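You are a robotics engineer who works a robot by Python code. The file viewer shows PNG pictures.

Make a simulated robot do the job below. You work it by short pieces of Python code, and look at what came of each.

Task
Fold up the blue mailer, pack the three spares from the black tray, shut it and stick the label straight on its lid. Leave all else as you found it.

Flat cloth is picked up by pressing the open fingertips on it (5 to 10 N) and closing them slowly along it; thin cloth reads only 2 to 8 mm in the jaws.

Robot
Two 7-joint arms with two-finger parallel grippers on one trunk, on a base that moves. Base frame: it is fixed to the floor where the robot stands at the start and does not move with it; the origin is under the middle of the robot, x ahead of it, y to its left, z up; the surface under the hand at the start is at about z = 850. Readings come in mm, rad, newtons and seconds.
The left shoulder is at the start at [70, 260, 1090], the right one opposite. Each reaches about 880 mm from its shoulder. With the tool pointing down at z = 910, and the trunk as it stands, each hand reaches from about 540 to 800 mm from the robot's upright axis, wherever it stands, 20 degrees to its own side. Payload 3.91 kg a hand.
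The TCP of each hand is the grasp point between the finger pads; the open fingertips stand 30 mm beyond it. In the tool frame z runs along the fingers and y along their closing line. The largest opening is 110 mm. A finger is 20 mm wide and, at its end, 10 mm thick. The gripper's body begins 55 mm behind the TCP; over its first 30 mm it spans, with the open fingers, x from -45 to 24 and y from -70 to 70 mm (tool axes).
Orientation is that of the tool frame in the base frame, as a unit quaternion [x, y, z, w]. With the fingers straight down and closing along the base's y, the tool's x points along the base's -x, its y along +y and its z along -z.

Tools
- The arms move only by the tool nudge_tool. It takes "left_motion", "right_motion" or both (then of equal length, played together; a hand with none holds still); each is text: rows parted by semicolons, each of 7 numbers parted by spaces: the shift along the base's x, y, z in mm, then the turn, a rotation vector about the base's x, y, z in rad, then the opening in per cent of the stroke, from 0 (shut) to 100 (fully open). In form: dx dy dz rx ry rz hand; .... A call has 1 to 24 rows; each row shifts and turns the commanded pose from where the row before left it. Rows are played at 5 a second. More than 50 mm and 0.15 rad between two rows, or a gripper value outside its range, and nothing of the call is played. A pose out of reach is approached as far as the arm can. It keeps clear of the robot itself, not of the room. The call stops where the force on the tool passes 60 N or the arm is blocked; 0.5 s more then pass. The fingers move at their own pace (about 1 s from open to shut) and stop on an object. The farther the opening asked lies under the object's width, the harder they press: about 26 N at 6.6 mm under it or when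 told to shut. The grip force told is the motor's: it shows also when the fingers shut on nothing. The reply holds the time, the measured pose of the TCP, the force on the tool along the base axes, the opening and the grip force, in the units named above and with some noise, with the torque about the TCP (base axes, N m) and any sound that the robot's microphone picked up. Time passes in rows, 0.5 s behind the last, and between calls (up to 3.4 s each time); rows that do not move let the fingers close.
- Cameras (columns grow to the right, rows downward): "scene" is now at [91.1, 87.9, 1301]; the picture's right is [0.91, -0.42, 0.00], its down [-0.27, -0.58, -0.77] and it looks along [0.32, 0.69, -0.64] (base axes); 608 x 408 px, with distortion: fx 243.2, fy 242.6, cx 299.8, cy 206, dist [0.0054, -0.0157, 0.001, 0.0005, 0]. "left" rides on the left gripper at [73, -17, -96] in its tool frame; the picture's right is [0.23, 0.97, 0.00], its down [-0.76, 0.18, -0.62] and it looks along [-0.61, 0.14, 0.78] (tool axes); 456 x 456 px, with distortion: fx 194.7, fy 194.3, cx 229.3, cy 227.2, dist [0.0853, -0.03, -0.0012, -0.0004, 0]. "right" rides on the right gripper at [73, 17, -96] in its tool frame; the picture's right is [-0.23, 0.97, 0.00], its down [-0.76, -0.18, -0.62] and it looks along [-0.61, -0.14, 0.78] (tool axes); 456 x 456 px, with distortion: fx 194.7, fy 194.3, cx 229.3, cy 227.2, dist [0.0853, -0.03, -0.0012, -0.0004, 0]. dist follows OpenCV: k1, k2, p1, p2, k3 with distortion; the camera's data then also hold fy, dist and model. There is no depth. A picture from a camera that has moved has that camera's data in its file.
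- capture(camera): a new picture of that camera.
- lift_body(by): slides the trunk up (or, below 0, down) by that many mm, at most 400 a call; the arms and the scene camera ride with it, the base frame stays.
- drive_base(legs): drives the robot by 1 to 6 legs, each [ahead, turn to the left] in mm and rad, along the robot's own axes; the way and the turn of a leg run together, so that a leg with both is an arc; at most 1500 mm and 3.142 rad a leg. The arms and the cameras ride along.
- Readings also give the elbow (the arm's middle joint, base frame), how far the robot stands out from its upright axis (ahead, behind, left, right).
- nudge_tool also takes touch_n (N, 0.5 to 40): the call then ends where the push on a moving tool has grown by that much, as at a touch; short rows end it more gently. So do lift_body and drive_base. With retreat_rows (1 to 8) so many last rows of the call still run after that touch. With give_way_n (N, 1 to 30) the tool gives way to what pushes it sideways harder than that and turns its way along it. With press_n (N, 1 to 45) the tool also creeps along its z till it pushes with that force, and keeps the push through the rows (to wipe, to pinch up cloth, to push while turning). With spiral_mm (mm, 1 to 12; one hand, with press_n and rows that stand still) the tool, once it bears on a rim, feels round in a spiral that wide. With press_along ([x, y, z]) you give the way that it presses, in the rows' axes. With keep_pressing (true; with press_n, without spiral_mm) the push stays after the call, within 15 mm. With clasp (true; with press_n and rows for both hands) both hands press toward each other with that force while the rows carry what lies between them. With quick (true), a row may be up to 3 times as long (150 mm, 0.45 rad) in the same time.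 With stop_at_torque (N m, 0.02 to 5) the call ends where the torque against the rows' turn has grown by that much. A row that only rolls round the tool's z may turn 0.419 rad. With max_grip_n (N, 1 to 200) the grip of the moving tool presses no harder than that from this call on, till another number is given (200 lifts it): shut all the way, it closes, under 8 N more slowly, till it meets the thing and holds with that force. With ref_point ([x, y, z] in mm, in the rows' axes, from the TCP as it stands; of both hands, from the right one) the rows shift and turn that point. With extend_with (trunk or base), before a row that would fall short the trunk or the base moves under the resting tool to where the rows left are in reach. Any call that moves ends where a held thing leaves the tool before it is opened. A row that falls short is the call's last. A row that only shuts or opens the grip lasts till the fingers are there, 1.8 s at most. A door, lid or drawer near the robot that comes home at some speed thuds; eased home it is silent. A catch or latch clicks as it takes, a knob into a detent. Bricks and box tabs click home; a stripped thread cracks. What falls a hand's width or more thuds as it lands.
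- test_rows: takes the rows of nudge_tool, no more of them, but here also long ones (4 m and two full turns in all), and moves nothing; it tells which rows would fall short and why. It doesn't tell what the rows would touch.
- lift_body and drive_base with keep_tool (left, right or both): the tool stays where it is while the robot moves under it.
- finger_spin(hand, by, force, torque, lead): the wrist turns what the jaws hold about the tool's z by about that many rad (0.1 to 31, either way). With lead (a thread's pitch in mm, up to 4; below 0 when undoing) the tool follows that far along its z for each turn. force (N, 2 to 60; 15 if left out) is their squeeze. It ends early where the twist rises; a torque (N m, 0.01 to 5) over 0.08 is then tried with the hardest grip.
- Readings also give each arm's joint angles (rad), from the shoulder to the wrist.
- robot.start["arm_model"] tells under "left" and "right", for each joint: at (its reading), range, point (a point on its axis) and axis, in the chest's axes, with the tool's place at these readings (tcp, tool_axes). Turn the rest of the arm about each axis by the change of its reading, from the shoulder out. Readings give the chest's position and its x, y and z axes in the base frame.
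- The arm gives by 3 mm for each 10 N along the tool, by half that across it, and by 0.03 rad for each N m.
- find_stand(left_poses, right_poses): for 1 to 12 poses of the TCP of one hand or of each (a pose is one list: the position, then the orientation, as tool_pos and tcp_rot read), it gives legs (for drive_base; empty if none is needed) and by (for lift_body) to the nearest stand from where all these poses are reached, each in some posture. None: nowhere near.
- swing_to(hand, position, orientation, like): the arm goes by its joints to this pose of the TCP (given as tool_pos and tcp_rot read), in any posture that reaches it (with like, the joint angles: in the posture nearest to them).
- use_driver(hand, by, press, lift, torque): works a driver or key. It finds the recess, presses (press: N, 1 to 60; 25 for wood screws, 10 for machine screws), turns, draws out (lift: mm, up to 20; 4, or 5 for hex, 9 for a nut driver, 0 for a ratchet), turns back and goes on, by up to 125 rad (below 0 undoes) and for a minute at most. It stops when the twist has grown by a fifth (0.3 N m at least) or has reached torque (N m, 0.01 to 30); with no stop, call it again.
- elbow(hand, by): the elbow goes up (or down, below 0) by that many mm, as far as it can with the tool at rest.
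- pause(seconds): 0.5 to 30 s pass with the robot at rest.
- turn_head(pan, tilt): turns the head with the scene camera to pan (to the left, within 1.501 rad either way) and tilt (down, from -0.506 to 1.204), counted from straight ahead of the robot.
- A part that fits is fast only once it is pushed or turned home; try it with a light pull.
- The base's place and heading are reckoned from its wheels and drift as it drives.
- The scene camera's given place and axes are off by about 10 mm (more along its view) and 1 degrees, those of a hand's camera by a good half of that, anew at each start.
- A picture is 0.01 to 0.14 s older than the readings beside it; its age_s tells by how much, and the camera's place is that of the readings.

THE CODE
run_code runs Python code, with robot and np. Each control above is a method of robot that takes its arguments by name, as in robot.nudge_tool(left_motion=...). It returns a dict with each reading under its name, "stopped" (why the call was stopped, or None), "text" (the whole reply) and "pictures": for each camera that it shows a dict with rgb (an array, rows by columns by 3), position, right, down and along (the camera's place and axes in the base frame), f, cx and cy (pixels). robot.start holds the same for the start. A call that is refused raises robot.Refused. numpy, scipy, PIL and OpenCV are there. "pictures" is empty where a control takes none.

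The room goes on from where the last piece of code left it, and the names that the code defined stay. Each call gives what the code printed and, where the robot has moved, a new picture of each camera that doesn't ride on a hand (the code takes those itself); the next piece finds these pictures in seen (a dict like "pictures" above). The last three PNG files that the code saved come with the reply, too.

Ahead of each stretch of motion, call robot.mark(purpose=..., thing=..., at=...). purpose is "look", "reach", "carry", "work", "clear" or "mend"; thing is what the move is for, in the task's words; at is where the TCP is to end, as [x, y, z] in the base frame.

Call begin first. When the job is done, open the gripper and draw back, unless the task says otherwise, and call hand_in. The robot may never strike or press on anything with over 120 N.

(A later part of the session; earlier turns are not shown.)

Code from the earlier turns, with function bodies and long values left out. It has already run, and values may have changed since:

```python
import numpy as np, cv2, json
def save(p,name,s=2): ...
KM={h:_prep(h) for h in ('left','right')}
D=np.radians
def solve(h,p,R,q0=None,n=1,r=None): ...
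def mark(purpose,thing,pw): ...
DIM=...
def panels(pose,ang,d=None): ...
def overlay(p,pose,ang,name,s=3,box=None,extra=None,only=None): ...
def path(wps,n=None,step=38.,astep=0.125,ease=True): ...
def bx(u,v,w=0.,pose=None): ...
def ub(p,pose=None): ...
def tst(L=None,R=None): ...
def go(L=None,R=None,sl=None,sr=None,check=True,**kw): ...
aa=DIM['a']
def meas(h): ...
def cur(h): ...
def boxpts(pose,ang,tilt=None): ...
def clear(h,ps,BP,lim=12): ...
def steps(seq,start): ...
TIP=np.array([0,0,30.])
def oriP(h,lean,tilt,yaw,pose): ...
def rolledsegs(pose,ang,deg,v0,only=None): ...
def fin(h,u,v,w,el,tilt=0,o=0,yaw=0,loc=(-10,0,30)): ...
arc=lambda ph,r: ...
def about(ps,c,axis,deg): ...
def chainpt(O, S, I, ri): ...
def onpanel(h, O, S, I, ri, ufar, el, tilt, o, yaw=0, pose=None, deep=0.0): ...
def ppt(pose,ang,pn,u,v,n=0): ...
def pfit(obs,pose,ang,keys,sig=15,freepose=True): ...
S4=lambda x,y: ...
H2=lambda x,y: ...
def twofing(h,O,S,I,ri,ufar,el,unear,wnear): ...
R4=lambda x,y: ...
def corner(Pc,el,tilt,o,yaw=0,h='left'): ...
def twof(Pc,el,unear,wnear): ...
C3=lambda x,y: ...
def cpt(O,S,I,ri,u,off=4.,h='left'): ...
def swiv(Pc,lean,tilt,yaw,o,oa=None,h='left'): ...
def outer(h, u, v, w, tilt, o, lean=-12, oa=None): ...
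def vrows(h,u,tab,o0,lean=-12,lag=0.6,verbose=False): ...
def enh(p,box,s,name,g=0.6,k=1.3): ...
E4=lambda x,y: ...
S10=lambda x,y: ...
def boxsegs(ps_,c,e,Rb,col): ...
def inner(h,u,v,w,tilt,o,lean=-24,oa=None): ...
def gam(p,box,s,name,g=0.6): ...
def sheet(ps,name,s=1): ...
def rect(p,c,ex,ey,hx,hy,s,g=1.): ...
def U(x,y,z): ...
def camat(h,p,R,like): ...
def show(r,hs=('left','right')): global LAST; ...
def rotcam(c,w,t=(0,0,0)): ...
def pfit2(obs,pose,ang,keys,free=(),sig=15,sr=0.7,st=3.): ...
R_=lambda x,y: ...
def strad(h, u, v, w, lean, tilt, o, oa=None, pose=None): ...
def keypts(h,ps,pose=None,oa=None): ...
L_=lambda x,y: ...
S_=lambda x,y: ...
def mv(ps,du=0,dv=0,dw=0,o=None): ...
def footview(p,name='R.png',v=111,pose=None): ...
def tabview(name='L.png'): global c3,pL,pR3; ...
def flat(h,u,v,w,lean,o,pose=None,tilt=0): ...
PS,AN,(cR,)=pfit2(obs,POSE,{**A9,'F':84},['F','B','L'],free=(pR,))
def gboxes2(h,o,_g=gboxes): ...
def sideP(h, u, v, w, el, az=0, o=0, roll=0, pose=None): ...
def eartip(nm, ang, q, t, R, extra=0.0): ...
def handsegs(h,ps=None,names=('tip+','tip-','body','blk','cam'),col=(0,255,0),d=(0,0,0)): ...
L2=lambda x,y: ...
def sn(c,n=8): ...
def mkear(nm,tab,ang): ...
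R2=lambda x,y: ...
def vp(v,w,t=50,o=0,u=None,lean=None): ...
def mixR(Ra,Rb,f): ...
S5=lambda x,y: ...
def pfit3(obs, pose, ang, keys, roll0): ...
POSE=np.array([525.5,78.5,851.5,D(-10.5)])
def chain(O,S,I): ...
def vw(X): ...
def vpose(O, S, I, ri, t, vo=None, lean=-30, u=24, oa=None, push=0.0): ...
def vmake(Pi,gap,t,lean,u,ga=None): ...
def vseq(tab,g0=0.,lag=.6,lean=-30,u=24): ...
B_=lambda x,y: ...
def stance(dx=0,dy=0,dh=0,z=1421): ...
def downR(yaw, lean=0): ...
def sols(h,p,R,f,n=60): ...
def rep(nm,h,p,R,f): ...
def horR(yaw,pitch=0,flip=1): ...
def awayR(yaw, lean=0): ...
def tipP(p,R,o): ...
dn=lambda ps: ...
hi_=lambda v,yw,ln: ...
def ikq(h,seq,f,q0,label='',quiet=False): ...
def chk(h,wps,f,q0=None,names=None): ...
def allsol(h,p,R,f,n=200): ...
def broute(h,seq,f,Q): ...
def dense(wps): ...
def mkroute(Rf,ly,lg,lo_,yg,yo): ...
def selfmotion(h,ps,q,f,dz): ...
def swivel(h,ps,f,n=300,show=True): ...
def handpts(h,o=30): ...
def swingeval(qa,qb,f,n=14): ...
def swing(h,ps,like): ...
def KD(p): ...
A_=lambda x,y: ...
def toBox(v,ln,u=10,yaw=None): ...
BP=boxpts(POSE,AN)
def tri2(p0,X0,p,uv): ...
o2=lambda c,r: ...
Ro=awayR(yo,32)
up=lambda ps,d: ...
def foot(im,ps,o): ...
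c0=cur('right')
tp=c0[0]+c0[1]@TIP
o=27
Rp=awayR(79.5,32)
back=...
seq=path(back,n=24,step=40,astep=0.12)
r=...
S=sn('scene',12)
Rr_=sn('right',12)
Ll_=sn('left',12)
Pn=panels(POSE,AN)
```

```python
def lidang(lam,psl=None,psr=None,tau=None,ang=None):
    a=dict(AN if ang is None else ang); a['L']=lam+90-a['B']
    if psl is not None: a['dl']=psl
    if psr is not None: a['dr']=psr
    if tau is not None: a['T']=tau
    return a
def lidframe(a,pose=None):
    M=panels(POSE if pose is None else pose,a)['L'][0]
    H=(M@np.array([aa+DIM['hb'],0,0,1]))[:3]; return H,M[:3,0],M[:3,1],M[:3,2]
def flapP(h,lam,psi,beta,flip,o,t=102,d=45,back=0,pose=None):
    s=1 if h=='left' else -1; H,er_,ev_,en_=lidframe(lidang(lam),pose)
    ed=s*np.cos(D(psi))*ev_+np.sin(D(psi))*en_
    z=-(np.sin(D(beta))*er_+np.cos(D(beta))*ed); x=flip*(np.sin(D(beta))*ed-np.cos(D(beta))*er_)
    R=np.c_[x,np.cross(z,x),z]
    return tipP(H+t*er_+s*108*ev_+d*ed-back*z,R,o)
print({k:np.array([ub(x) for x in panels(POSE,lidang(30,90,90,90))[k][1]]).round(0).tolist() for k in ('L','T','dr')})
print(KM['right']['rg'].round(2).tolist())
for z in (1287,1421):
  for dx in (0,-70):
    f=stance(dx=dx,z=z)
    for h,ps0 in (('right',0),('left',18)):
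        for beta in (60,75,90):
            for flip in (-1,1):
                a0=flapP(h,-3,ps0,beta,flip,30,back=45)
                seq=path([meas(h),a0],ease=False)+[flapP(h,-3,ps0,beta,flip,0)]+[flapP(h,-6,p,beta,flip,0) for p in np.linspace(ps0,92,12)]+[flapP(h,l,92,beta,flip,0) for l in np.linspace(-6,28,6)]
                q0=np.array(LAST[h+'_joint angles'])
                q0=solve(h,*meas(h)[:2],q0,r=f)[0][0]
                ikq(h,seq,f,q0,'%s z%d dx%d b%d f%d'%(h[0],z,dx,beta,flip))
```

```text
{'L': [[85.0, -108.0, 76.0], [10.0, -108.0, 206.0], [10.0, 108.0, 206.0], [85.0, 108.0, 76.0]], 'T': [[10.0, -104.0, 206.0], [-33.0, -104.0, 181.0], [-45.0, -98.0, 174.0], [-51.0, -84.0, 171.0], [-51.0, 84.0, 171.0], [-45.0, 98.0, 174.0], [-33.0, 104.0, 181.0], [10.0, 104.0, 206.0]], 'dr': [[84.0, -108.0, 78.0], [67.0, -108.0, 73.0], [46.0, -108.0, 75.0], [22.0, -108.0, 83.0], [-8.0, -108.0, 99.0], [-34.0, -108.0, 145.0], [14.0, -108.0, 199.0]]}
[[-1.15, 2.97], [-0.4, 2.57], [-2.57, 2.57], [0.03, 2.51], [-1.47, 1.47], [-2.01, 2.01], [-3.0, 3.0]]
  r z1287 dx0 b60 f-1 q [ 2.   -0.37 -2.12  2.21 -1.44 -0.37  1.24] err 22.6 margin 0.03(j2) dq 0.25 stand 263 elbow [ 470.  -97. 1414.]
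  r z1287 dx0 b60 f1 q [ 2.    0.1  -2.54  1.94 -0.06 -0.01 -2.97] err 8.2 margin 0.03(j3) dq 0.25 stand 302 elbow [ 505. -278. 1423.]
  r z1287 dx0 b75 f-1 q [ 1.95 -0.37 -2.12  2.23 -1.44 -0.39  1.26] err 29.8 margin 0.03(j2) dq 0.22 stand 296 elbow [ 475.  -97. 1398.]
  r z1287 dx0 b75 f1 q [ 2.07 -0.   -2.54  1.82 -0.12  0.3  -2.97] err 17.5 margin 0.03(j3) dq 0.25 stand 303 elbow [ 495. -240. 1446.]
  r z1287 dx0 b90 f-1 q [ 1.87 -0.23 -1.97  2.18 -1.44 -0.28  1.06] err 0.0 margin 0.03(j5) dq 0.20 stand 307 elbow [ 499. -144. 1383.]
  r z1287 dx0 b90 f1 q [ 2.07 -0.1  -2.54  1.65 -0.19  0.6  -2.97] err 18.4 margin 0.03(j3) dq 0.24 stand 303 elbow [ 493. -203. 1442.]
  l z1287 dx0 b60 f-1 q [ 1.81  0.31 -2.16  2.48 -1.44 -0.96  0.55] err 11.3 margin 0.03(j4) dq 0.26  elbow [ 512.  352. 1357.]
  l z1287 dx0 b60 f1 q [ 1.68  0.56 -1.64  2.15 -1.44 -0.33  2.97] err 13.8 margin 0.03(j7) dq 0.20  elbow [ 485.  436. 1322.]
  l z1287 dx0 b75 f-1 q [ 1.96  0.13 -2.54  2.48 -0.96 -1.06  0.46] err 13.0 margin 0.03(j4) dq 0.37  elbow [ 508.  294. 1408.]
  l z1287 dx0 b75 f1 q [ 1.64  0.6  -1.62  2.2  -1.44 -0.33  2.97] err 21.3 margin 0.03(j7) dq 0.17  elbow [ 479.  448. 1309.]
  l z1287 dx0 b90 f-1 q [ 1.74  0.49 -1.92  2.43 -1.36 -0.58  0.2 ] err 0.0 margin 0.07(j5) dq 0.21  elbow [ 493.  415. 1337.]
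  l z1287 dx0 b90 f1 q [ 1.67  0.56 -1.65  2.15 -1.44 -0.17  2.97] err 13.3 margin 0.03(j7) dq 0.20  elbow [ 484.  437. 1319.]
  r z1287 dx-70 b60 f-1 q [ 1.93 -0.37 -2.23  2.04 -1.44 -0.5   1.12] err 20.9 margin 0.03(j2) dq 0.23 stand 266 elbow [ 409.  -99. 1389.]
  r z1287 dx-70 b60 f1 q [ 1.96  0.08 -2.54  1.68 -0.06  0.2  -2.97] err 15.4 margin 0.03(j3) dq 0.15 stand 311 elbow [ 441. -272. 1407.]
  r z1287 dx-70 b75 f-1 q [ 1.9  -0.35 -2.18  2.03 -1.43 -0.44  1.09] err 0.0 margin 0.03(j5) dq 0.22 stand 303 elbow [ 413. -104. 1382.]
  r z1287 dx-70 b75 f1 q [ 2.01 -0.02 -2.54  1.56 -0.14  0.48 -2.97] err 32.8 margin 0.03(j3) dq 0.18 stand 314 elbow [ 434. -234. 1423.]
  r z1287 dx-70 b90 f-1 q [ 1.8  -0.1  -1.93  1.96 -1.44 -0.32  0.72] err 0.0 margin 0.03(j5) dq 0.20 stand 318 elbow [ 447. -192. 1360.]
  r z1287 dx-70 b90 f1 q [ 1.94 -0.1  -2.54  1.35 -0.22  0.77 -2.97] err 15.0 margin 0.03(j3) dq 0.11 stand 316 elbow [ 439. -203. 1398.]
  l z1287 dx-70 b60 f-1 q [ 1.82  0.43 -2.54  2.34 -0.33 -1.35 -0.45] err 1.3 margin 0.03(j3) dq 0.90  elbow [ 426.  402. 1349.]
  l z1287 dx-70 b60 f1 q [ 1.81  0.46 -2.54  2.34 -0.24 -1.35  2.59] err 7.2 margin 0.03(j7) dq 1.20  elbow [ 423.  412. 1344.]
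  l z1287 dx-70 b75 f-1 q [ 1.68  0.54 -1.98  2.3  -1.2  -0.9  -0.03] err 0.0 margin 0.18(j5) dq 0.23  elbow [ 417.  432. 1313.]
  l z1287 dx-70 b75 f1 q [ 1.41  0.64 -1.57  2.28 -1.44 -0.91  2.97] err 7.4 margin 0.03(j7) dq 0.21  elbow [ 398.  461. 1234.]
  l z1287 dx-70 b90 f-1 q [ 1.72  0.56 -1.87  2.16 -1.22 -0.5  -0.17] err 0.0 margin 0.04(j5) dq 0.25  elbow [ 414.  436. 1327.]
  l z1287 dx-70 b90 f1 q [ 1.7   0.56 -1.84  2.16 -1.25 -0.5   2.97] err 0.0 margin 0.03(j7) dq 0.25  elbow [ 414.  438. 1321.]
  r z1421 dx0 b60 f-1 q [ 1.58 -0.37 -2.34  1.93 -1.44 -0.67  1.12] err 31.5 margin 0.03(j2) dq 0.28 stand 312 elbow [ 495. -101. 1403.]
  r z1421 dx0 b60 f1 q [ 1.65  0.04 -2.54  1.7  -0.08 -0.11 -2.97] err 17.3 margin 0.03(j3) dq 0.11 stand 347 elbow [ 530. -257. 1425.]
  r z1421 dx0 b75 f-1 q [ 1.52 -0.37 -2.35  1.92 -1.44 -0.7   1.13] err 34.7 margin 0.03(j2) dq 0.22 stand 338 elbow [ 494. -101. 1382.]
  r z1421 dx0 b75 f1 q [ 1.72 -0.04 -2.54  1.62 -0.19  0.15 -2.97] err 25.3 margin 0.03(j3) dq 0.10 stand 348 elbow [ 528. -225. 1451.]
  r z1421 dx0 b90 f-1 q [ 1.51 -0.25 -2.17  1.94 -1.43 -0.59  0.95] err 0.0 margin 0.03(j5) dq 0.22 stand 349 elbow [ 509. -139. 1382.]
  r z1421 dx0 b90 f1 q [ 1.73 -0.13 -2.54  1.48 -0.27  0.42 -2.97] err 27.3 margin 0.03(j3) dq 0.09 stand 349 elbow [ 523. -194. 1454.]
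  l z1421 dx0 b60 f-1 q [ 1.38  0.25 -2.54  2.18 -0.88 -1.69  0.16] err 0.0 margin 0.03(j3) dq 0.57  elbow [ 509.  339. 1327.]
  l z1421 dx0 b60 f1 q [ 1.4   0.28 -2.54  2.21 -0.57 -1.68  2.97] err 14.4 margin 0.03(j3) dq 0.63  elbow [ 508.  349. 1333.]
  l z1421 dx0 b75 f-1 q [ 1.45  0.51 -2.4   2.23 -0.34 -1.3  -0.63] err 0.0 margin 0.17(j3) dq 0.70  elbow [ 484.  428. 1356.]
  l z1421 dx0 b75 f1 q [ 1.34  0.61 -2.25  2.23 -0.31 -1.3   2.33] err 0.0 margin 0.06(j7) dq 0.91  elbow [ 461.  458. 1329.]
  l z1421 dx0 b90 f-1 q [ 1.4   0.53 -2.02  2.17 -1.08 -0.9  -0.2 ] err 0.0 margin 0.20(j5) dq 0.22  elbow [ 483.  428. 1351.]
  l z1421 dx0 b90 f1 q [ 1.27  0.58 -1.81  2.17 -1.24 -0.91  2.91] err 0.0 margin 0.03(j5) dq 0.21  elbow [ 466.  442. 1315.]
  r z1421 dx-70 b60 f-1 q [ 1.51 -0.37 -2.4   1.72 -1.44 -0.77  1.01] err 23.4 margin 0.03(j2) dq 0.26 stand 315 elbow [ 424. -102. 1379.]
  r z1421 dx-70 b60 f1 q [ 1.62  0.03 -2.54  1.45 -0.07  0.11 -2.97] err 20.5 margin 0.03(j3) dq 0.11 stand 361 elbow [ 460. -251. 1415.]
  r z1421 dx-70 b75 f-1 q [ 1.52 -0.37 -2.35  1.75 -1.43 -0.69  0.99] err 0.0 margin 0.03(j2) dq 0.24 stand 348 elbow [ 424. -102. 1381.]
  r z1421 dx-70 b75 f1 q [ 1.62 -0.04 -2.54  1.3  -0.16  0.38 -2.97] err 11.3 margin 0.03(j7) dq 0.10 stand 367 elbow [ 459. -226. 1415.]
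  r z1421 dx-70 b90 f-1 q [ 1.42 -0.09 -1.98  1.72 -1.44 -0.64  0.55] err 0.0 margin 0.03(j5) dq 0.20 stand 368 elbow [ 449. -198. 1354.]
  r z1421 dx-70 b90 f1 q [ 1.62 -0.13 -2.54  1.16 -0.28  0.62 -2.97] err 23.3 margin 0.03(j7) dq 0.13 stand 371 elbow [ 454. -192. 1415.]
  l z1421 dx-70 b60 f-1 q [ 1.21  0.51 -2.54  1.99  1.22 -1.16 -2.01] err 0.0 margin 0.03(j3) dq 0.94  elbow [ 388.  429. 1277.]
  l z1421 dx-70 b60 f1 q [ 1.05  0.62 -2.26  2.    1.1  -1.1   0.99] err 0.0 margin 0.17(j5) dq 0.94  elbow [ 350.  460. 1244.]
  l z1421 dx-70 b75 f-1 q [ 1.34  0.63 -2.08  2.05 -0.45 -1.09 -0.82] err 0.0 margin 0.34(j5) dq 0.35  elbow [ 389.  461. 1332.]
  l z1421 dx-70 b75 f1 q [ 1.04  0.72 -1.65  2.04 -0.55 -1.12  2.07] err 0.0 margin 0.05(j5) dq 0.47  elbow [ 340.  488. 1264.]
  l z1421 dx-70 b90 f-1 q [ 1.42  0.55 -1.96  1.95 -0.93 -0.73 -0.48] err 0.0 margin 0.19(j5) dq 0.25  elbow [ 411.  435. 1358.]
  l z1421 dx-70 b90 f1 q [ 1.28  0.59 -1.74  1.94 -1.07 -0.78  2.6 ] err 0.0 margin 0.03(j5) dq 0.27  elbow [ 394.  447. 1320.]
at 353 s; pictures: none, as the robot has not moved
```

```python
def tuckP(h,lam,tau,p,flip,o,d=40,ov=20,back=0,pose=None):
    s=1 if h=='left' else -1; H,er_,ev_,en_=lidframe(lidang(lam),pose)
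    et=np.cos(D(tau))*er_+np.sin(D(tau))*en_
    z=-s*np.cos(D(p))*ev_+np.sin(D(p))*et; x=flip*(-np.cos(D(p))*et-s*np.sin(D(p))*ev_)
    R=np.c_[x,np.cross(z,x),z]
    return tipP(H+DIM['ll']*er_+s*104*ev_+d*et+(ov-back)*z,R,o)
def flapseq(h,beta,ps0,lam1=28):
    a0=flapP(h,-3,ps0,beta,-1,30,t=107,d=40,back=45)
    return path([meas(h),a0],ease=False)+[flapP(h,-3,ps0,beta,-1,0,t=107,d=40)]+[flapP(h,-6,p,beta,-1,0,t=107,d=40) for p in np.linspace(ps0,92,12)]+[flapP(h,l,92,beta,-1,0,t=107,d=40) for l in np.linspace(-6,lam1,6)]
for z in (1287,1421):
    f=stance(z=z)
    for h,ps0 in (('right',0),('left',18)):
        q0=solve(h,*meas(h)[:2],np.array(LAST[h+'_joint angles']),r=f)[0][0]
        fs=flapseq(h,85,ps0)
        q1,E=ikq(h,fs,f,q0,'%s z%d flap'%(h[0],z))
        for p in (0,15,30):
          for flip in (1,-1):
            off=flapP(h,28,92,85,-1,25,t=107,d=40,back=50)
            t0=tuckP(h,28,0,p,flip,25,back=45)
            seq=path([fs[-1],off,t0],ease=False)+[tuckP(h,28,0,p,flip,0)]
            q2,E=ikq(h,seq,f,q1,'   p%d f%d to'%(p,flip))
            if E<8:
                seq=[tuckP(h,l,t_,p,flip,0) for l,t_ in zip(np.linspace(28,45,14),np.linspace(0,98,14))]+[tuckP(h,l,96,p,flip,0) for l in np.linspace(45,70,5)]+[tuckP(h,70,96,p,flip,0,back=b) for b in (20,40)]
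                ikq(h,seq,f,q2,'        roll')
```

```text
r z1287 flap q [ 1.93 -0.32 -2.03  2.21 -1.44 -0.3   1.17] err 0.0 margin 0.03(j5) dq 0.21 stand 305 elbow [ 484. -115. 1397.]
     p0 f1 to q [ 0.93  0.82 -1.46  2.2   0.02  0.04  0.52] err 0.0 margin 0.03(j5) dq 0.13 stand 69 elbow [ 378. -515. 1122.]
          roll q [ 0.67  0.83 -1.7   2.    0.25  0.29 -2.23] err 0.0 margin 0.28(j4) dq 0.18 stand 69 elbow [ 321. -518. 1066.]
     p0 f-1 to q [ 2.11 -0.37 -1.96  2.41 -1.44 -0.35  1.28] err 8.6 margin 0.03(j2) dq 0.12 stand 423 elbow [ 451.  -95. 1451.]
     p15 f1 to q [ 0.83  0.76 -1.44  2.04  0.13  0.39  0.47] err 0.0 margin 0.03(j5) dq 0.12 stand 62 elbow [ 372. -499. 1092.]
          roll q [ 0.92  0.85 -1.81  2.14  0.07  0.03 -2.1 ] err 0.0 margin 0.38(j4) dq 0.16 stand 59 elbow [ 363. -525. 1116.]
     p15 f-1 to q [ 2.1  -0.37 -1.97  2.41 -1.44 -0.36  1.31] err 10.2 margin 0.03(j2) dq 0.12 stand 423 elbow [ 452.  -95. 1448.]
     p30 f1 to q [ 0.74  0.66 -1.36  1.85  0.19  0.73  0.46] err 0.0 margin 0.03(j5) dq 0.12 stand 57 elbow [ 369. -468. 1056.]
          roll q [ 1.24  0.78 -1.98  2.22 -0.11 -0.15 -1.86] err 0.0 margin 0.29(j4) dq 0.15 stand 51 elbow [ 420. -505. 1180.]
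     p30 f-1 to q [ 2.09 -0.37 -1.98  2.41 -1.44 -0.38  1.33] err 13.0 margin 0.03(j2) dq 0.13 stand 423 elbow [ 453.  -96. 1447.]
  l z1287 flap q [ 1.76  0.45 -1.97  2.48 -1.4  -0.69  0.32] err 0.0 margin 0.03(j4) dq 0.22  elbow [ 498.  401. 1342.]
     p0 f1 to q [ 2.23  0.21 -2.54  2.48 -0.68 -0.63  0.2 ] err 24.5 margin 0.03(j3) dq 0.72  elbow [ 462.  323. 1494.]
     p0 f-1 to q [ 2.23  0.21 -2.54  2.48 -0.68 -0.63  0.2 ] err 25.0 margin 0.03(j3) dq 0.72  elbow [ 461.  324. 1495.]
     p15 f1 to q [ 2.23  0.21 -2.54  2.48 -0.68 -0.63  0.2 ] err 24.9 margin 0.03(j3) dq 0.72  elbow [ 461.  324. 1495.]
     p15 f-1 to q [ 2.23  0.21 -2.54  2.48 -0.68 -0.63  0.2 ] err 24.3 margin 0.03(j3) dq 0.72  elbow [ 462.  324. 1494.]
     p30 f1 to q [ 2.23  0.21 -2.54  2.48 -0.68 -0.63  0.2 ] err 24.4 margin 0.03(j3) dq 0.72  elbow [ 461.  324. 1495.]
     p30 f-1 to q [ 2.23  0.21 -2.54  2.48 -0.68 -0.63  0.2 ] err 24.7 margin 0.03(j3) dq 0.72  elbow [ 461.  324. 1495.]
  r z1421 flap q [ 1.56 -0.36 -2.27  1.96 -1.43 -0.59  1.1 ] err 0.0 margin 0.03(j5) dq 0.24 stand 347 elbow [ 496. -103. 1398.]
     p0 f1 to q [ 1.66 -0.37 -2.2   2.09 -1.44 -0.51  1.19] err 12.0 margin 0.03(j2) dq 0.13 stand 481 elbow [ 494.  -99. 1435.]
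     p0 f-1 to q [ 1.67 -0.37 -2.2   2.09 -1.44 -0.51  1.19] err 12.2 margin 0.03(j2) dq 0.13 stand 481 elbow [ 494.  -99. 1436.]
     p15 f1 to q [ 1.67 -0.37 -2.2   2.09 -1.44 -0.51  1.19] err 12.1 margin 0.03(j2) dq 0.13 stand 481 elbow [ 494.  -99. 1436.]
     p15 f-1 to q [ 1.66 -0.37 -2.2   2.09 -1.44 -0.51  1.19] err 11.9 margin 0.03(j2) dq 0.13 stand 481 elbow [ 494.  -99. 1435.]
     p30 f1 to q [ 1.67 -0.37 -2.2   2.09 -1.44 -0.51  1.19] err 11.9 margin 0.03(j2) dq 0.13 stand 481 elbow [ 494.  -99. 1435.]
     p30 f-1 to q [ 1.67 -0.37 -2.2   2.09 -1.44 -0.51  1.19] err 12.0 margin 0.03(j2) dq 0.13 stand 481 elbow [ 494.  -99. 1436.]
  l z1421 flap q [ 1.4   0.53 -2.04  2.21 -1.07 -1.02 -0.18] err 0.0 margin 0.23(j5) dq 0.23  elbow [ 482.  429. 1348.]
     p0 f1 to q [ 0.9   0.86 -1.44  1.47 -0.41  1.09  0.16] err 0.0 margin 0.12(j4) dq 0.42  elbow [ 362.  528. 1256.]
          roll q [ 0.74  0.7  -1.88  0.97  0.44  1.4  -1.93] err 0.0 margin 0.61(j6) dq 0.15  elbow [ 351.  481. 1186.]
     p0 f-1 to q [ 0.92  0.87 -1.49  1.48 -0.34  1.09 -2.94] err 0.0 margin 0.03(j7) dq 0.68  elbow [ 364.  529. 1260.]
          roll q [ 1.14  0.64 -2.54  1.23  1.28  1.   -2.97] err 11.7 margin 0.03(j3) dq 0.31  elbow [ 423.  474. 1266.]
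     p15 f1 to q [ 0.89  0.69 -1.4   1.18 -0.76  1.44 -0.18] err 0.0 margin 0.13(j4) dq 0.43  elbow [ 394.  479. 1229.]
          roll q [ 1.06  0.75 -2.25  1.25  0.28  1.1  -2.08] err 0.0 margin 0.32(j3) dq 0.12  elbow [ 395.  502. 1262.]
     p15 f-1 to q [ 0.89  0.74 -1.55  1.26 -0.14  1.44 -2.84] err 0.0 margin 0.10(j4) dq 0.72  elbow [ 382.  494. 1232.]
          roll q [ 1.04  0.56 -2.46  0.92  1.44  1.26 -2.97] err 48.3 margin 0.03(j7) dq 0.23  elbow [ 421.  447. 1232.]
     p30 f1 to q [ 0.86  0.58 -1.51  1.01 -0.29  1.78  0.15] err 0.0 margin 0.03(j6) dq 0.55  elbow [ 403.  443. 1205.]
          roll q [ 1.34  0.7  -2.54  1.46  0.19  0.83 -2.11] err 0.0 margin 0.03(j3) dq 0.39  elbow [ 436.  492. 1329.]
     p30 f-1 to q [ 0.77  0.58 -1.43  1.02  0.13  1.76 -2.56] err 0.0 margin 0.04(j6) dq 0.79  elbow [ 383.  444. 1185.]
          roll q [ 1.17  0.4  -2.54  0.84  1.44  1.45 -2.97] err 55.6 margin 0.03(j7) dq 0.35  elbow [ 467.  392. 1260.]
at 353 s; pictures: none, as the robot has not moved
```

```python
def trystance(dx,dh,z,beta=85,lam1=26,p=10):
    f=stance(dx=dx,dh=dh,z=z); tag='dx%d h%d z%d b%d'%(dx,dh,z,beta); print(tag)
    for h,ps0 in (('right',0),('left',18)):
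        q0=np.array(LAST[h+'_joint angles'])
        for a in np.linspace(0,1,6)[1:]:
            q0=solve(h,*meas(h)[:2],q0,r=stance(dx=dx*a,dh=dh*a,z=1287+(z-1287)*a))[0][0]
        fs=flapseq(h,beta,ps0,lam1)
        q1,E=ikq(h,fs,f,q0,h[0]+' flap')
        if E>8: continue
        off=flapP(h,lam1,92,beta,-1,25,t=107,d=40,back=40)
        if h=='right':
            H,er_,ev_,en_=lidframe(lidang(lam1))
            off2=tipP(off[0]+off[1]@TIP-75*ev_+30*er_,awayR(15,12),25)
            ikq(h,path([fs[-1],off,off2],ease=False),f,q1,'  off')
        else:
            t0=tuckP(h,lam1,0,p,1,25,back=45)
            q2,E=ikq(h,path([fs[-1],off,t0],ease=False)+[tuckP(h,lam1,0,p,1,0)],f,q1,'  to')
            if E<8:
                seq=[tuckP(h,l,t_,p,1,0) for l,t_ in zip(np.linspace(lam1,45,14),np.linspace(0,98,14))]+[tuckP(h,l,96,p,1,0) for l in np.linspace(45,70,5)]+[tuckP(h,70,96,p,1,0,back=b) for b in (20,40)]
                ikq(h,seq,f,q2,'  roll')
for dx,dh,z in ((0,0,1421),(0,8,1421),(0,15,1421),(0,20,1421),(0,15,1360),(-60,0,1421),(-60,10,1421),(-60,10,1360)):
    trystance(dx,dh,z,beta=88)
```

```text
dx0 h0 z1421 b88
  r flap   q [ 1.53 -0.24 -2.15  1.95 -1.44 -0.57  0.95] err 0.0 margin 0.03(j5) dq 0.21 stand 350 elbow [ 511. -143. 1391.]
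    off    q [ 1.7   0.13 -2.02  2.32 -1.22 -0.39  0.3 ] err 0.0 margin 0.03(j5) dq 0.21 stand 405 elbow [ 528. -282. 1457.]
  l flap   q [ 1.44  0.52 -2.02  2.18 -1.1  -0.87 -0.17] err 0.0 margin 0.21(j5) dq 0.21  elbow [ 486.  426. 1361.]
    to     q [ 0.87  0.75 -1.35  1.27 -0.66  1.31 -0.01] err 0.0 margin 0.19(j4) dq 0.24  elbow [ 381.  496. 1233.]
    roll   q [ 0.96  0.75 -2.12  1.17  0.31  1.19 -2.06] err 0.0 margin 0.43(j3) dq 0.13  elbow [ 380.  500. 1238.]
dx0 h8 z1421 b88
  r flap   q [ 1.57 -0.19 -2.23  2.08 -1.43 -0.56  1.16] err 0.0 margin 0.03(j5) dq 0.23 stand 356 elbow [ 536. -101. 1401.]
    off    q [ 1.72  0.21 -2.09  2.45 -1.23 -0.46  0.48] err 0.0 margin 0.03(j5) dq 0.23 stand 405 elbow [ 564. -247. 1462.]
  l flap   q [ 1.45  0.39 -2.    2.06 -1.03 -0.79 -0.31] err 0.0 margin 0.21(j5) dq 0.20  elbow [ 450.  433. 1364.]
    to     q [ 1.01  0.5  -1.49  1.02 -0.91  1.42 -0.23] err 0.0 margin 0.31(j5) dq 0.20  elbow [ 385.  461. 1240.]
    roll   q [ 1.    0.57 -2.12  1.03  0.22  1.27 -2.06] err 0.0 margin 0.43(j3) dq 0.12  elbow [ 355.  485. 1227.]
dx0 h15 z1421 b88
  r flap   q [ 1.58 -0.15 -2.31  2.18 -1.44 -0.57  1.35] err 0.0 margin 0.03(j5) dq 0.25 stand 366 elbow [ 553.  -59. 1404.]
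    off    q [ 1.94  0.08 -2.54  2.48 -0.74 -0.55  0.49] err 14.1 margin 0.03(j3) dq 0.57 stand 405 elbow [ 569. -151. 1535.]
  l flap   q [ 1.45  0.27 -1.99  1.95 -0.97 -0.72 -0.43] err 0.0 margin 0.21(j5) dq 0.23  elbow [ 417.  434. 1364.]
    to     q [ 1.13  0.24 -1.74  0.74 -1.    1.63 -0.38] err 0.0 margin 0.18(j6) dq 0.21  elbow [ 391.  413. 1257.]
    roll   q [ 1.01  0.39 -2.13  0.86  0.17  1.37 -2.06] err 0.0 margin 0.37(j6) dq 0.11  elbow [ 334.  462. 1216.]
dx0 h20 z1421 b88
  r flap   q [ 1.59 -0.14 -2.37  2.26 -1.44 -0.58  1.5 ] err 0.0 margin 0.03(j5) dq 0.26 stand 375 elbow [ 560.  -25. 1405.]
    off    q [ 1.93 -0.19 -2.54  2.48 -0.88 -0.59  1.11] err 11.5 margin 0.03(j4) dq 0.30 stand 454 elbow [ 538.  -16. 1526.]
  l flap   q [ 1.45  0.18 -1.97  1.87 -0.94 -0.67 -0.51] err 0.0 margin 0.13(j2) dq 0.26  elbow [ 394.  433. 1363.]
    to     q [ 1.16  0.03 -1.94  0.51 -0.93  1.83 -0.37] err 0.0 margin 0.03(j6) dq 0.30  elbow [ 385.  371. 1260.]
    roll   q [ 1.    0.25 -2.13  0.7   0.13  1.46 -2.05] err 0.0 margin 0.17(j6) dq 0.14  elbow [ 320.  437. 1206.]
dx0 h15 z1360 b88
  r flap   q [ 1.75 -0.15 -2.22  2.32 -1.44 -0.44  1.41] err 0.0 margin 0.03(j5) dq 0.24 stand 346 elbow [ 550.  -59. 1407.]
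    off    q [ 2.25 -0.27 -2.54  2.48 -0.59 -0.39  0.94] err 13.5 margin 0.03(j4) dq 0.74 stand 446 elbow [ 472.  -42. 1565.]
  l flap   q [ 1.59  0.26 -1.93  2.06 -1.1  -0.62 -0.27] err 0.0 margin 0.16(j5) dq 0.22  elbow [ 423.  433. 1355.]
    to     q [ 1.12  0.37 -1.44  1.01 -1.08  1.39 -0.24] err 0.0 margin 0.28(j5) dq 0.24  elbow [ 371.  459. 1206.]
    roll   q [ 1.15  0.51 -2.11  1.16  0.03  1.24 -2.1 ] err 0.0 margin 0.39(j5) dq 0.12  elbow [ 335.  505. 1207.]
dx-60 h0 z1421 b88
  r flap   q [ 1.46 -0.1  -2.    1.76 -1.44 -0.61  0.6 ] err 0.0 margin 0.03(j5) dq 0.17 stand 365 elbow [ 461. -193. 1368.]
    off    q [ 1.66  0.23 -1.95  2.11 -1.22 -0.31  0.02] err 0.0 margin 0.04(j5) dq 0.19 stand 403 elbow [ 465. -318. 1444.]
  l flap   q [ 1.45  0.55 -1.98  1.99 -0.96 -0.73 -0.42] err 0.0 margin 0.21(j5) dq 0.22  elbow [ 424.  433. 1368.]
    to     q [ 1.05  0.54 -1.55  0.85 -0.92  1.56 -0.29] err 0.0 margin 0.25(j6) dq 0.20  elbow [ 386.  429. 1253.]
    roll   q [ 0.92  0.63 -2.    0.89  0.28  1.36 -1.98] err 0.0 margin 0.45(j6) dq 0.11  elbow [ 338.  463. 1217.]
dx-60 h10 z1421 b88
  r flap   q [ 1.52  0.01 -2.12  1.95 -1.44 -0.6   0.87] err 0.0 margin 0.03(j5) dq 0.20 stand 360 elbow [ 502. -154. 1387.]
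    off    q [ 1.7   0.38 -2.04  2.29 -1.21 -0.38  0.2 ] err 0.0 margin 0.03(j5) dq 0.21 stand 405 elbow [ 510. -295. 1454.]
  l flap   q [ 1.44  0.35 -1.94  1.82 -0.93 -0.64 -0.55] err 0.0 margin 0.08(j3) dq 0.29  elbow [ 382.  431. 1363.]
    to     q [ 1.14  0.19 -1.83  0.47 -0.75  1.82 -0.17] err 0.0 margin 0.03(j6) dq 0.41  elbow [ 371.  368. 1256.]
    roll   q [ 0.92  0.33 -2.01  0.53  0.33  1.55 -1.86] err 0.0 margin 0.18(j6) dq 0.13  elbow [ 307.  413. 1189.]
dx-60 h10 z1360 b88
  r flap   q [ 1.69 -0.   -2.09  2.07 -1.44 -0.46  0.95] err 0.0 margin 0.03(j5) dq 0.20 stand 339 elbow [ 502. -150. 1390.]
    off    q [ 1.85  0.4  -1.96  2.37 -1.25 -0.22  0.27] err 0.0 margin 0.03(j5) dq 0.20 stand 401 elbow [ 500. -303. 1447.]
  l flap   q [ 1.57  0.35 -1.9   1.92 -1.06 -0.56 -0.41] err 0.0 margin 0.14(j3) dq 0.28  elbow [ 386.  433. 1349.]
    to     q [ 1.24  0.27 -1.72  0.67 -1.09  1.71 -0.38] err 0.0 margin 0.12(j6) dq 0.24  elbow [ 377.  400. 1235.]
    roll   q [ 1.12  0.5  -2.03  0.97  0.01  1.35 -2.07] err 0.0 margin 0.30(j6) dq 0.12  elbow [ 315.  477. 1196.]
at 353 s; pictures: none, as the robot has not moved
```

```python
c0=cur('right')
mark('clear','orange spare (bearing)',c0[0]+[0,0,130])
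r=go(R=[mv(c0,dw=-1.0,o=27),mv(c0,dw=-1.0,o=55),mv(c0,dw=-1.0,o=55)],max_grip_n=11)
r=robot.lift_body(by=130); show(r)
S=sn('scene',12); Rr_=sn('right',8); Ll_=sn('left',8)
overlay(S,POSE,AN,'a.png',s=2); save(Rr_,'b.png',2); save(Ll_,'c.png',2)
```

```text
t 353.5 stopped: None chest z 1286.1
  L [ 529.9  276.9 1020.1] z [ 0.38  -0.409 -0.829] y [-0.161 -0.912  0.376] F [ 0.2 -0.7  0.4] M [ 0.03  0.01 -0.01] op 26.3 0.1 q [ 1.66  1.14 -1.89  2.31 -0.78 -0.29 -0.64]
  R [537.2 135.7 889.5] z [ 0.105  0.523 -0.846] y [ 0.983 -0.184  0.008] F [ 0.9 -1.3  0.3] M [ 0.   -0.02 -0.02] op 60.5 0.1 q [ 1.39 -0.03 -1.96  1.56 -0.61 -0.27 -1.5 ]
t 355.8 stopped: None chest z 1417.3
  L [ 530.   276.9 1150.9] z [ 0.38  -0.409 -0.829] y [-0.161 -0.912  0.376] F [-0.3 -0.8  0.5] M [0.   0.04 0.  ] op 26.3 0.0 q [ 1.65  1.15 -1.89  2.31 -0.78 -0.29 -0.64]
  R [ 537.5  136.  1018.5] z [ 0.105  0.523 -0.846] y [ 0.983 -0.184  0.008] F [-0.6 -0.9 -0.5] M [0.04 0.01 0.01] op 60.5 0.1 q [ 1.39 -0.03 -1.96  1.56 -0.61 -0.27 -1.5 ]
at 356 s; pictures: scene, a.png, b.png, c.png
```

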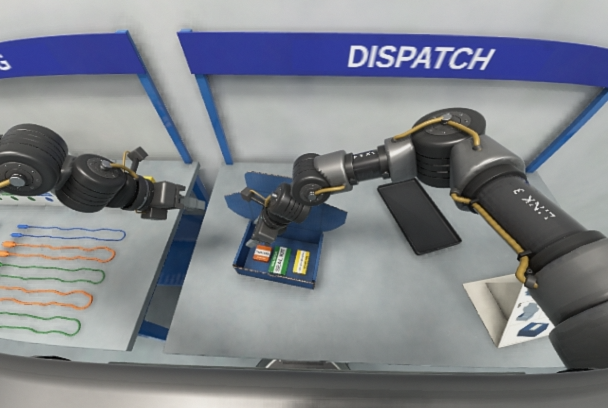

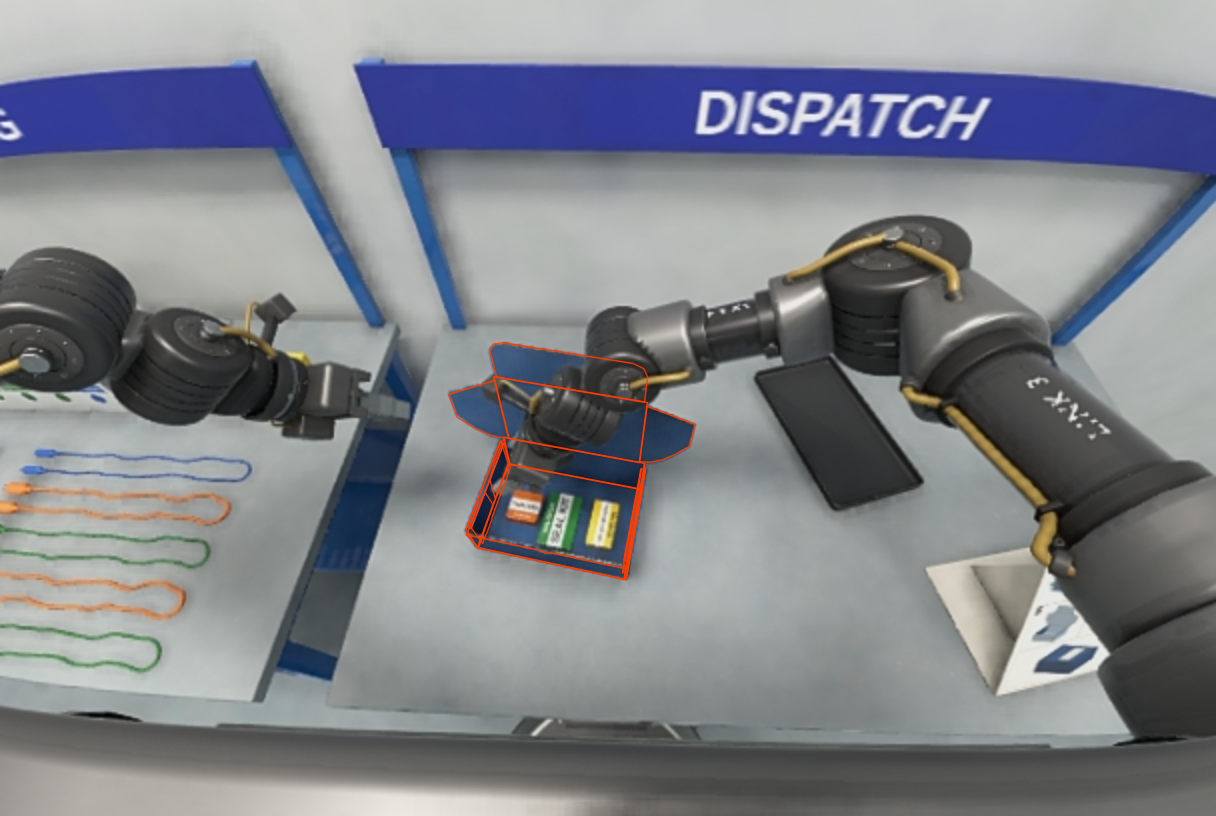

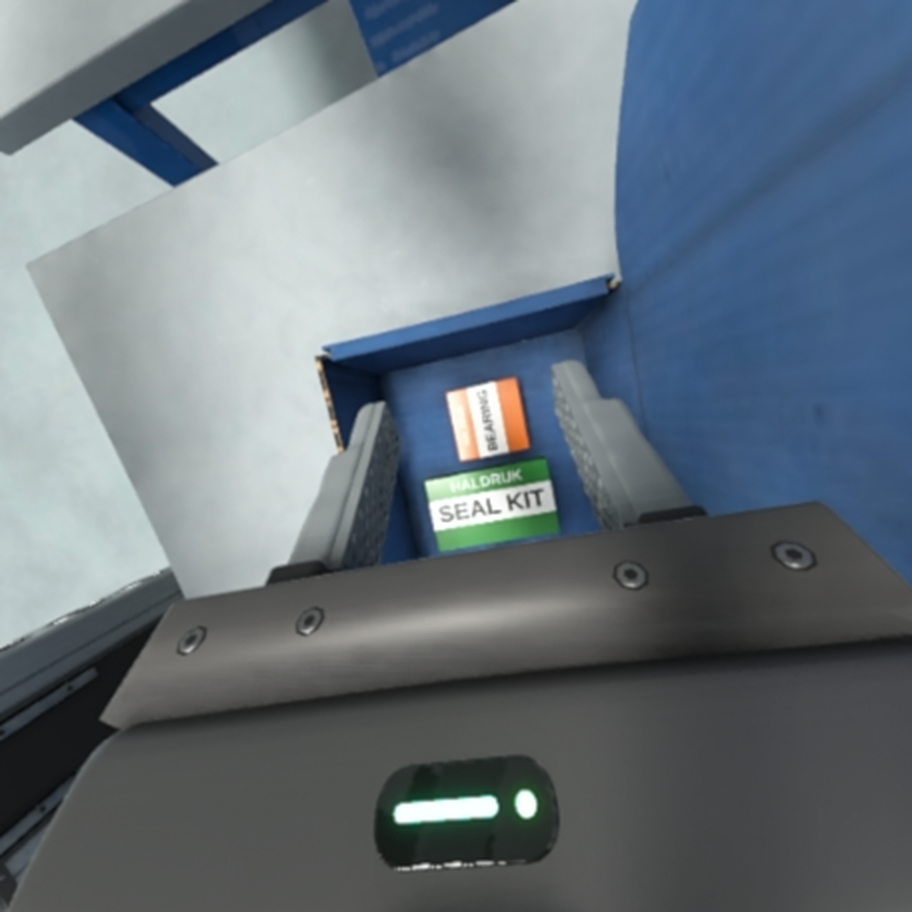

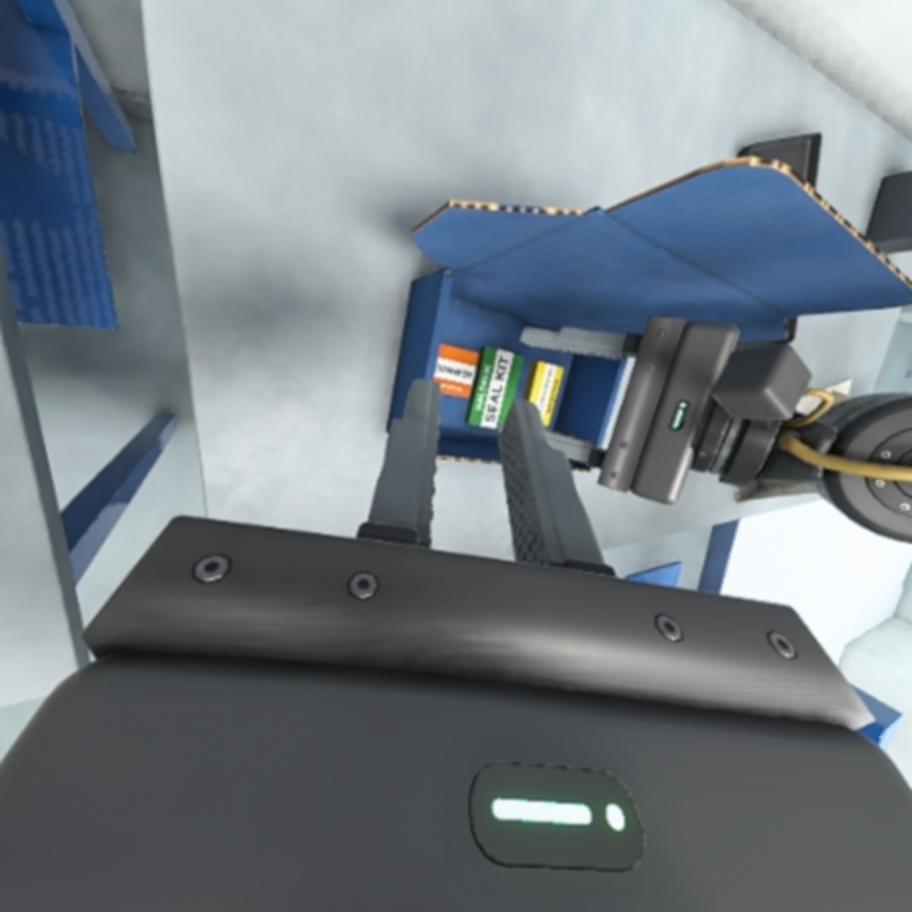

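```python
L1view=Ll_; R1view=Rr_; S1view=S
BE=88
cR=cur('right'); cL=cur('left')
aR=flapP('right',-3.2,0,BE,-1,32,t=107,d=40,back=48); aL=flapP('left',-3.2,18,BE,-1,32,t=107,d=40,back=48)
print(ub(aR[0]+aR[1]@TIP),ub(aL[0]+aL[1]@TIP))
wR=[cR,tipP(bx(2,-40,195),mixR(cR[1],aR[1],.45),45),tipP(bx(35,-135,232),mixR(cR[1],aR[1],.85),34),aR]
wL=[cL,tipP(bx(30,175,268),mixR(cL[1],aL[1],.55),28),aL]
n=16
sR=path(wR,n=n); sL=path(wL,n=n); print(steps(sR,cR),steps(sL,cL))
for a,b in zip(sR,sL): print(ub(a[0]+a[1]@TIP).round(0),clear('right',a,BP,lim=18),'|',ub(b[0]+b[1]@TIP).round(0),clear('left',b,BP,lim=18))
chk('right',wR,LAST); chk('left',wL,LAST)
print(tst(L=sL,R=sR))
for h,p0 in (('right',0),('left',18)):
    for psi in (p0,30,50,70,92):
        a=lidang(-8,psi,psi); print(h,psi,clear(h,flapP(h,-8,psi,BE,-1,3,t=107,d=40),boxpts(POSE,a),lim=25))
```

```text
[  93.475 -149.675  230.81 ] [ 80.617 147.635 231.529]
(np.float64(22.258084143737282), 0.039858591457440695) (np.float64(12.919676266002625), 0.09849639200435373)
[ -0.  63. 147.] table 143(tip-)  | [-15. 185. 274.] table 263(tip-) 
[ -2.  45. 156.] table 152(tip-)  | [-10. 184. 274.] table 263(tip-) 
[ -3.  27. 165.] table 161(tip+)  | [ -4. 184. 273.] table 264(tip-) 
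[ -3.   9. 173.] table 170(tip+)  | [  2. 183. 272.] table 264(tip-) 
[ -2.  -9. 181.] table 179(tip+)  | [  7. 181. 271.] table 264(tip-) 
[  0. -27. 189.] table 187(tip+)  | [ 14. 180. 270.] table 264(tip-) 
[  3. -45. 197.] table 195(tip+)  | [ 20. 178. 270.] table 264(tip-) 
[  7. -64. 206.] table 204(tip+)  | [ 26. 176. 269.] table 264(tip-) 
[ 13. -85. 215.] table 213(tip+)  | [ 33. 174. 267.] table 263(tip-) 
[  20. -104.  223.] table 222(tip+)  | [ 40. 171. 265.] table 261(tip-) 
[  27. -121.  230.] table 228(tip+)  | [ 47. 168. 260.] table 258(tip-) 
[  34. -134.  232.] table 231(tip+)  | [ 55. 164. 254.] table 253(tip-) 
[  46. -142.  232.] table 231(tip+)  | [ 62. 159. 248.] table 247(tip-) 
[  66. -148.  232.] table 231(tip+)  | [ 71. 154. 241.] table 240(tip-) 
[  84. -149.  231.] table 231(tip+)  | [ 77. 150. 235.] table 234(tip-) 
[  93. -150.  231.] table 230(tip+)  | [ 81. 148. 232.] table 231(tip-) 
  0        q [ 1.59  0.11 -1.95  1.85 -0.89 -0.16 -1.28] err 0.0 margin 0.41(j2) dq 0.08 stand 384 elbow [ 530. -271. 1413.]
  1        q [ 1.74  0.21 -1.98  1.9  -1.05  0.05 -1.29] err 0.0 margin 0.42(j5) dq 0.07 stand 408 elbow [ 523. -311. 1468.]
  2        q [ 1.76  0.18 -2.04  1.66 -1.08  0.2  -1.48] err 0.0 margin 0.38(j5) dq 0.12 stand 425 elbow [ 524. -300. 1473.]
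  0        q [ 1.77  0.81 -1.93  1.94 -1.02  0.1  -1.28] err 0.0 margin 0.25(j4) dq 0.10  elbow [ 429.  514. 1461.]
  1        q [ 1.76  0.4  -2.08  1.58 -1.13  0.23 -1.84] err 0.0 margin 0.33(j5) dq 0.10  elbow [ 504.  385. 1471.]
every row is in reach
right 0 table 182(tip+) tip+/dr:0 tip-/dr:0 fing+/dr:4 fing-/dr:4 cam/T:6 brk/T:17 body/T:21
right 30 table 185(tip+) tip+/dr:0 tip-/dr:0 fing+/dr:4 fing-/dr:4 brk/T:20 body/T:20 cam/T:22
right 50 table 186(tip+) tip+/dr:0 tip-/dr:0 fing+/dr:4 fing-/dr:4 body/T:20 brk/T:22 wrist/T:23
right 70 table 187(tip+) tip-/dr:0 tip+/dr:0 fing+/dr:4 fing-/dr:4 body/T:18 wrist/T:20 brk/T:23
right 92 table 188(tip-) tip-/dr:0 tip+/dr:0 fing+/dr:4 fing-/dr:4 wrist/T:14 body/T:15 brk/T:23
left 18 table 184(tip-) tip+/dl:0 tip-/dl:0 fing+/dl:4 fing-/dl:4 cam/T:17 brk/T:18 body/T:21
left 30 table 185(tip-) tip+/dl:0 tip-/dl:0 fing+/dl:4 fing-/dl:4 brk/T:20 body/T:20 cam/T:22
left 50 table 186(tip-) tip+/dl:0 tip-/dl:0 fing+/dl:4 fing-/dl:4 body/T:20 brk/T:22 wrist/T:23
left 70 table 187(tip-) tip+/dl:0 tip-/dl:0 fing+/dl:4 fing-/dl:4 body/T:18 wrist/T:20 brk/T:23
left 92 table 188(tip+) tip+/dl:0 tip-/dl:0 fing+/dl:4 fing-/dl:4 wrist/T:14 body/T:15 brk/T:23
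at 356 s; pictures: scene
```

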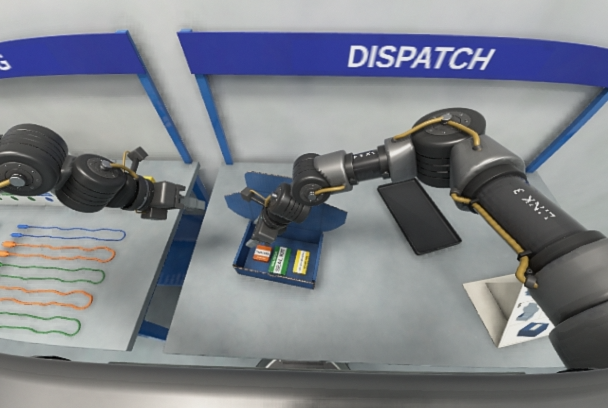

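```python
BE=85
aR=flapP('right',-3.2,0,BE,-1,32,t=107,d=42,back=46); aL=flapP('left',-3.2,18,BE,-1,32,t=107,d=42,back=46)
wR=[cR,tipP(bx(2,-40,195),mixR(cR[1],aR[1],.45),45),tipP(bx(35,-137,232),mixR(cR[1],aR[1],.85),34),aR]
wL=[cL,tipP(bx(30,175,268),mixR(cL[1],aL[1],.55),28),aL]
sR=path(wR,n=14); sL=path(wL,n=14)
mark('reach','dust flaps of the mailer',aR[0])
r=go(L=sL,R=sR,max_grip_n=11)
S=sn('scene',12); Rr_=sn('right',8); Ll_=sn('left',8)
overlay(S,POSE,AN,'a.png',s=4,box=(170,60,420,310)); overlay(Rr_,POSE,AN,'b.png',s=2,only=('L','T','dl','dr','B','F','Sl','Sr')); overlay(Ll_,POSE,AN,'c.png',s=2,only=('L','T','dl','dr','B','F','Sl','Sr'))
```

```text
t 359.6 stopped: None chest z 1418.1
  L [ 634.7  216.5 1109.2] z [-0.043 -0.077 -0.996] y [-0.99  -0.134  0.053] F [ 0.2  0.9 -0.2] M [0.   0.04 0.  ] op 34.1 0.1 q [ 1.74  0.46 -2.06  1.59 -1.1   0.22 -1.87]
  R [ 589.9  -91.2 1110.8] z [-0.041  0.098 -0.994] y [ 0.981 -0.185 -0.059] F [ 0.1 -0.   0.1] M [ 0.02 -0.04  0.  ] op 35.5 0.1 q [ 1.74  0.24 -2.02  1.7  -1.06  0.16 -1.49]
at 360 s; pictures: scene, a.png, b.png, c.png
```

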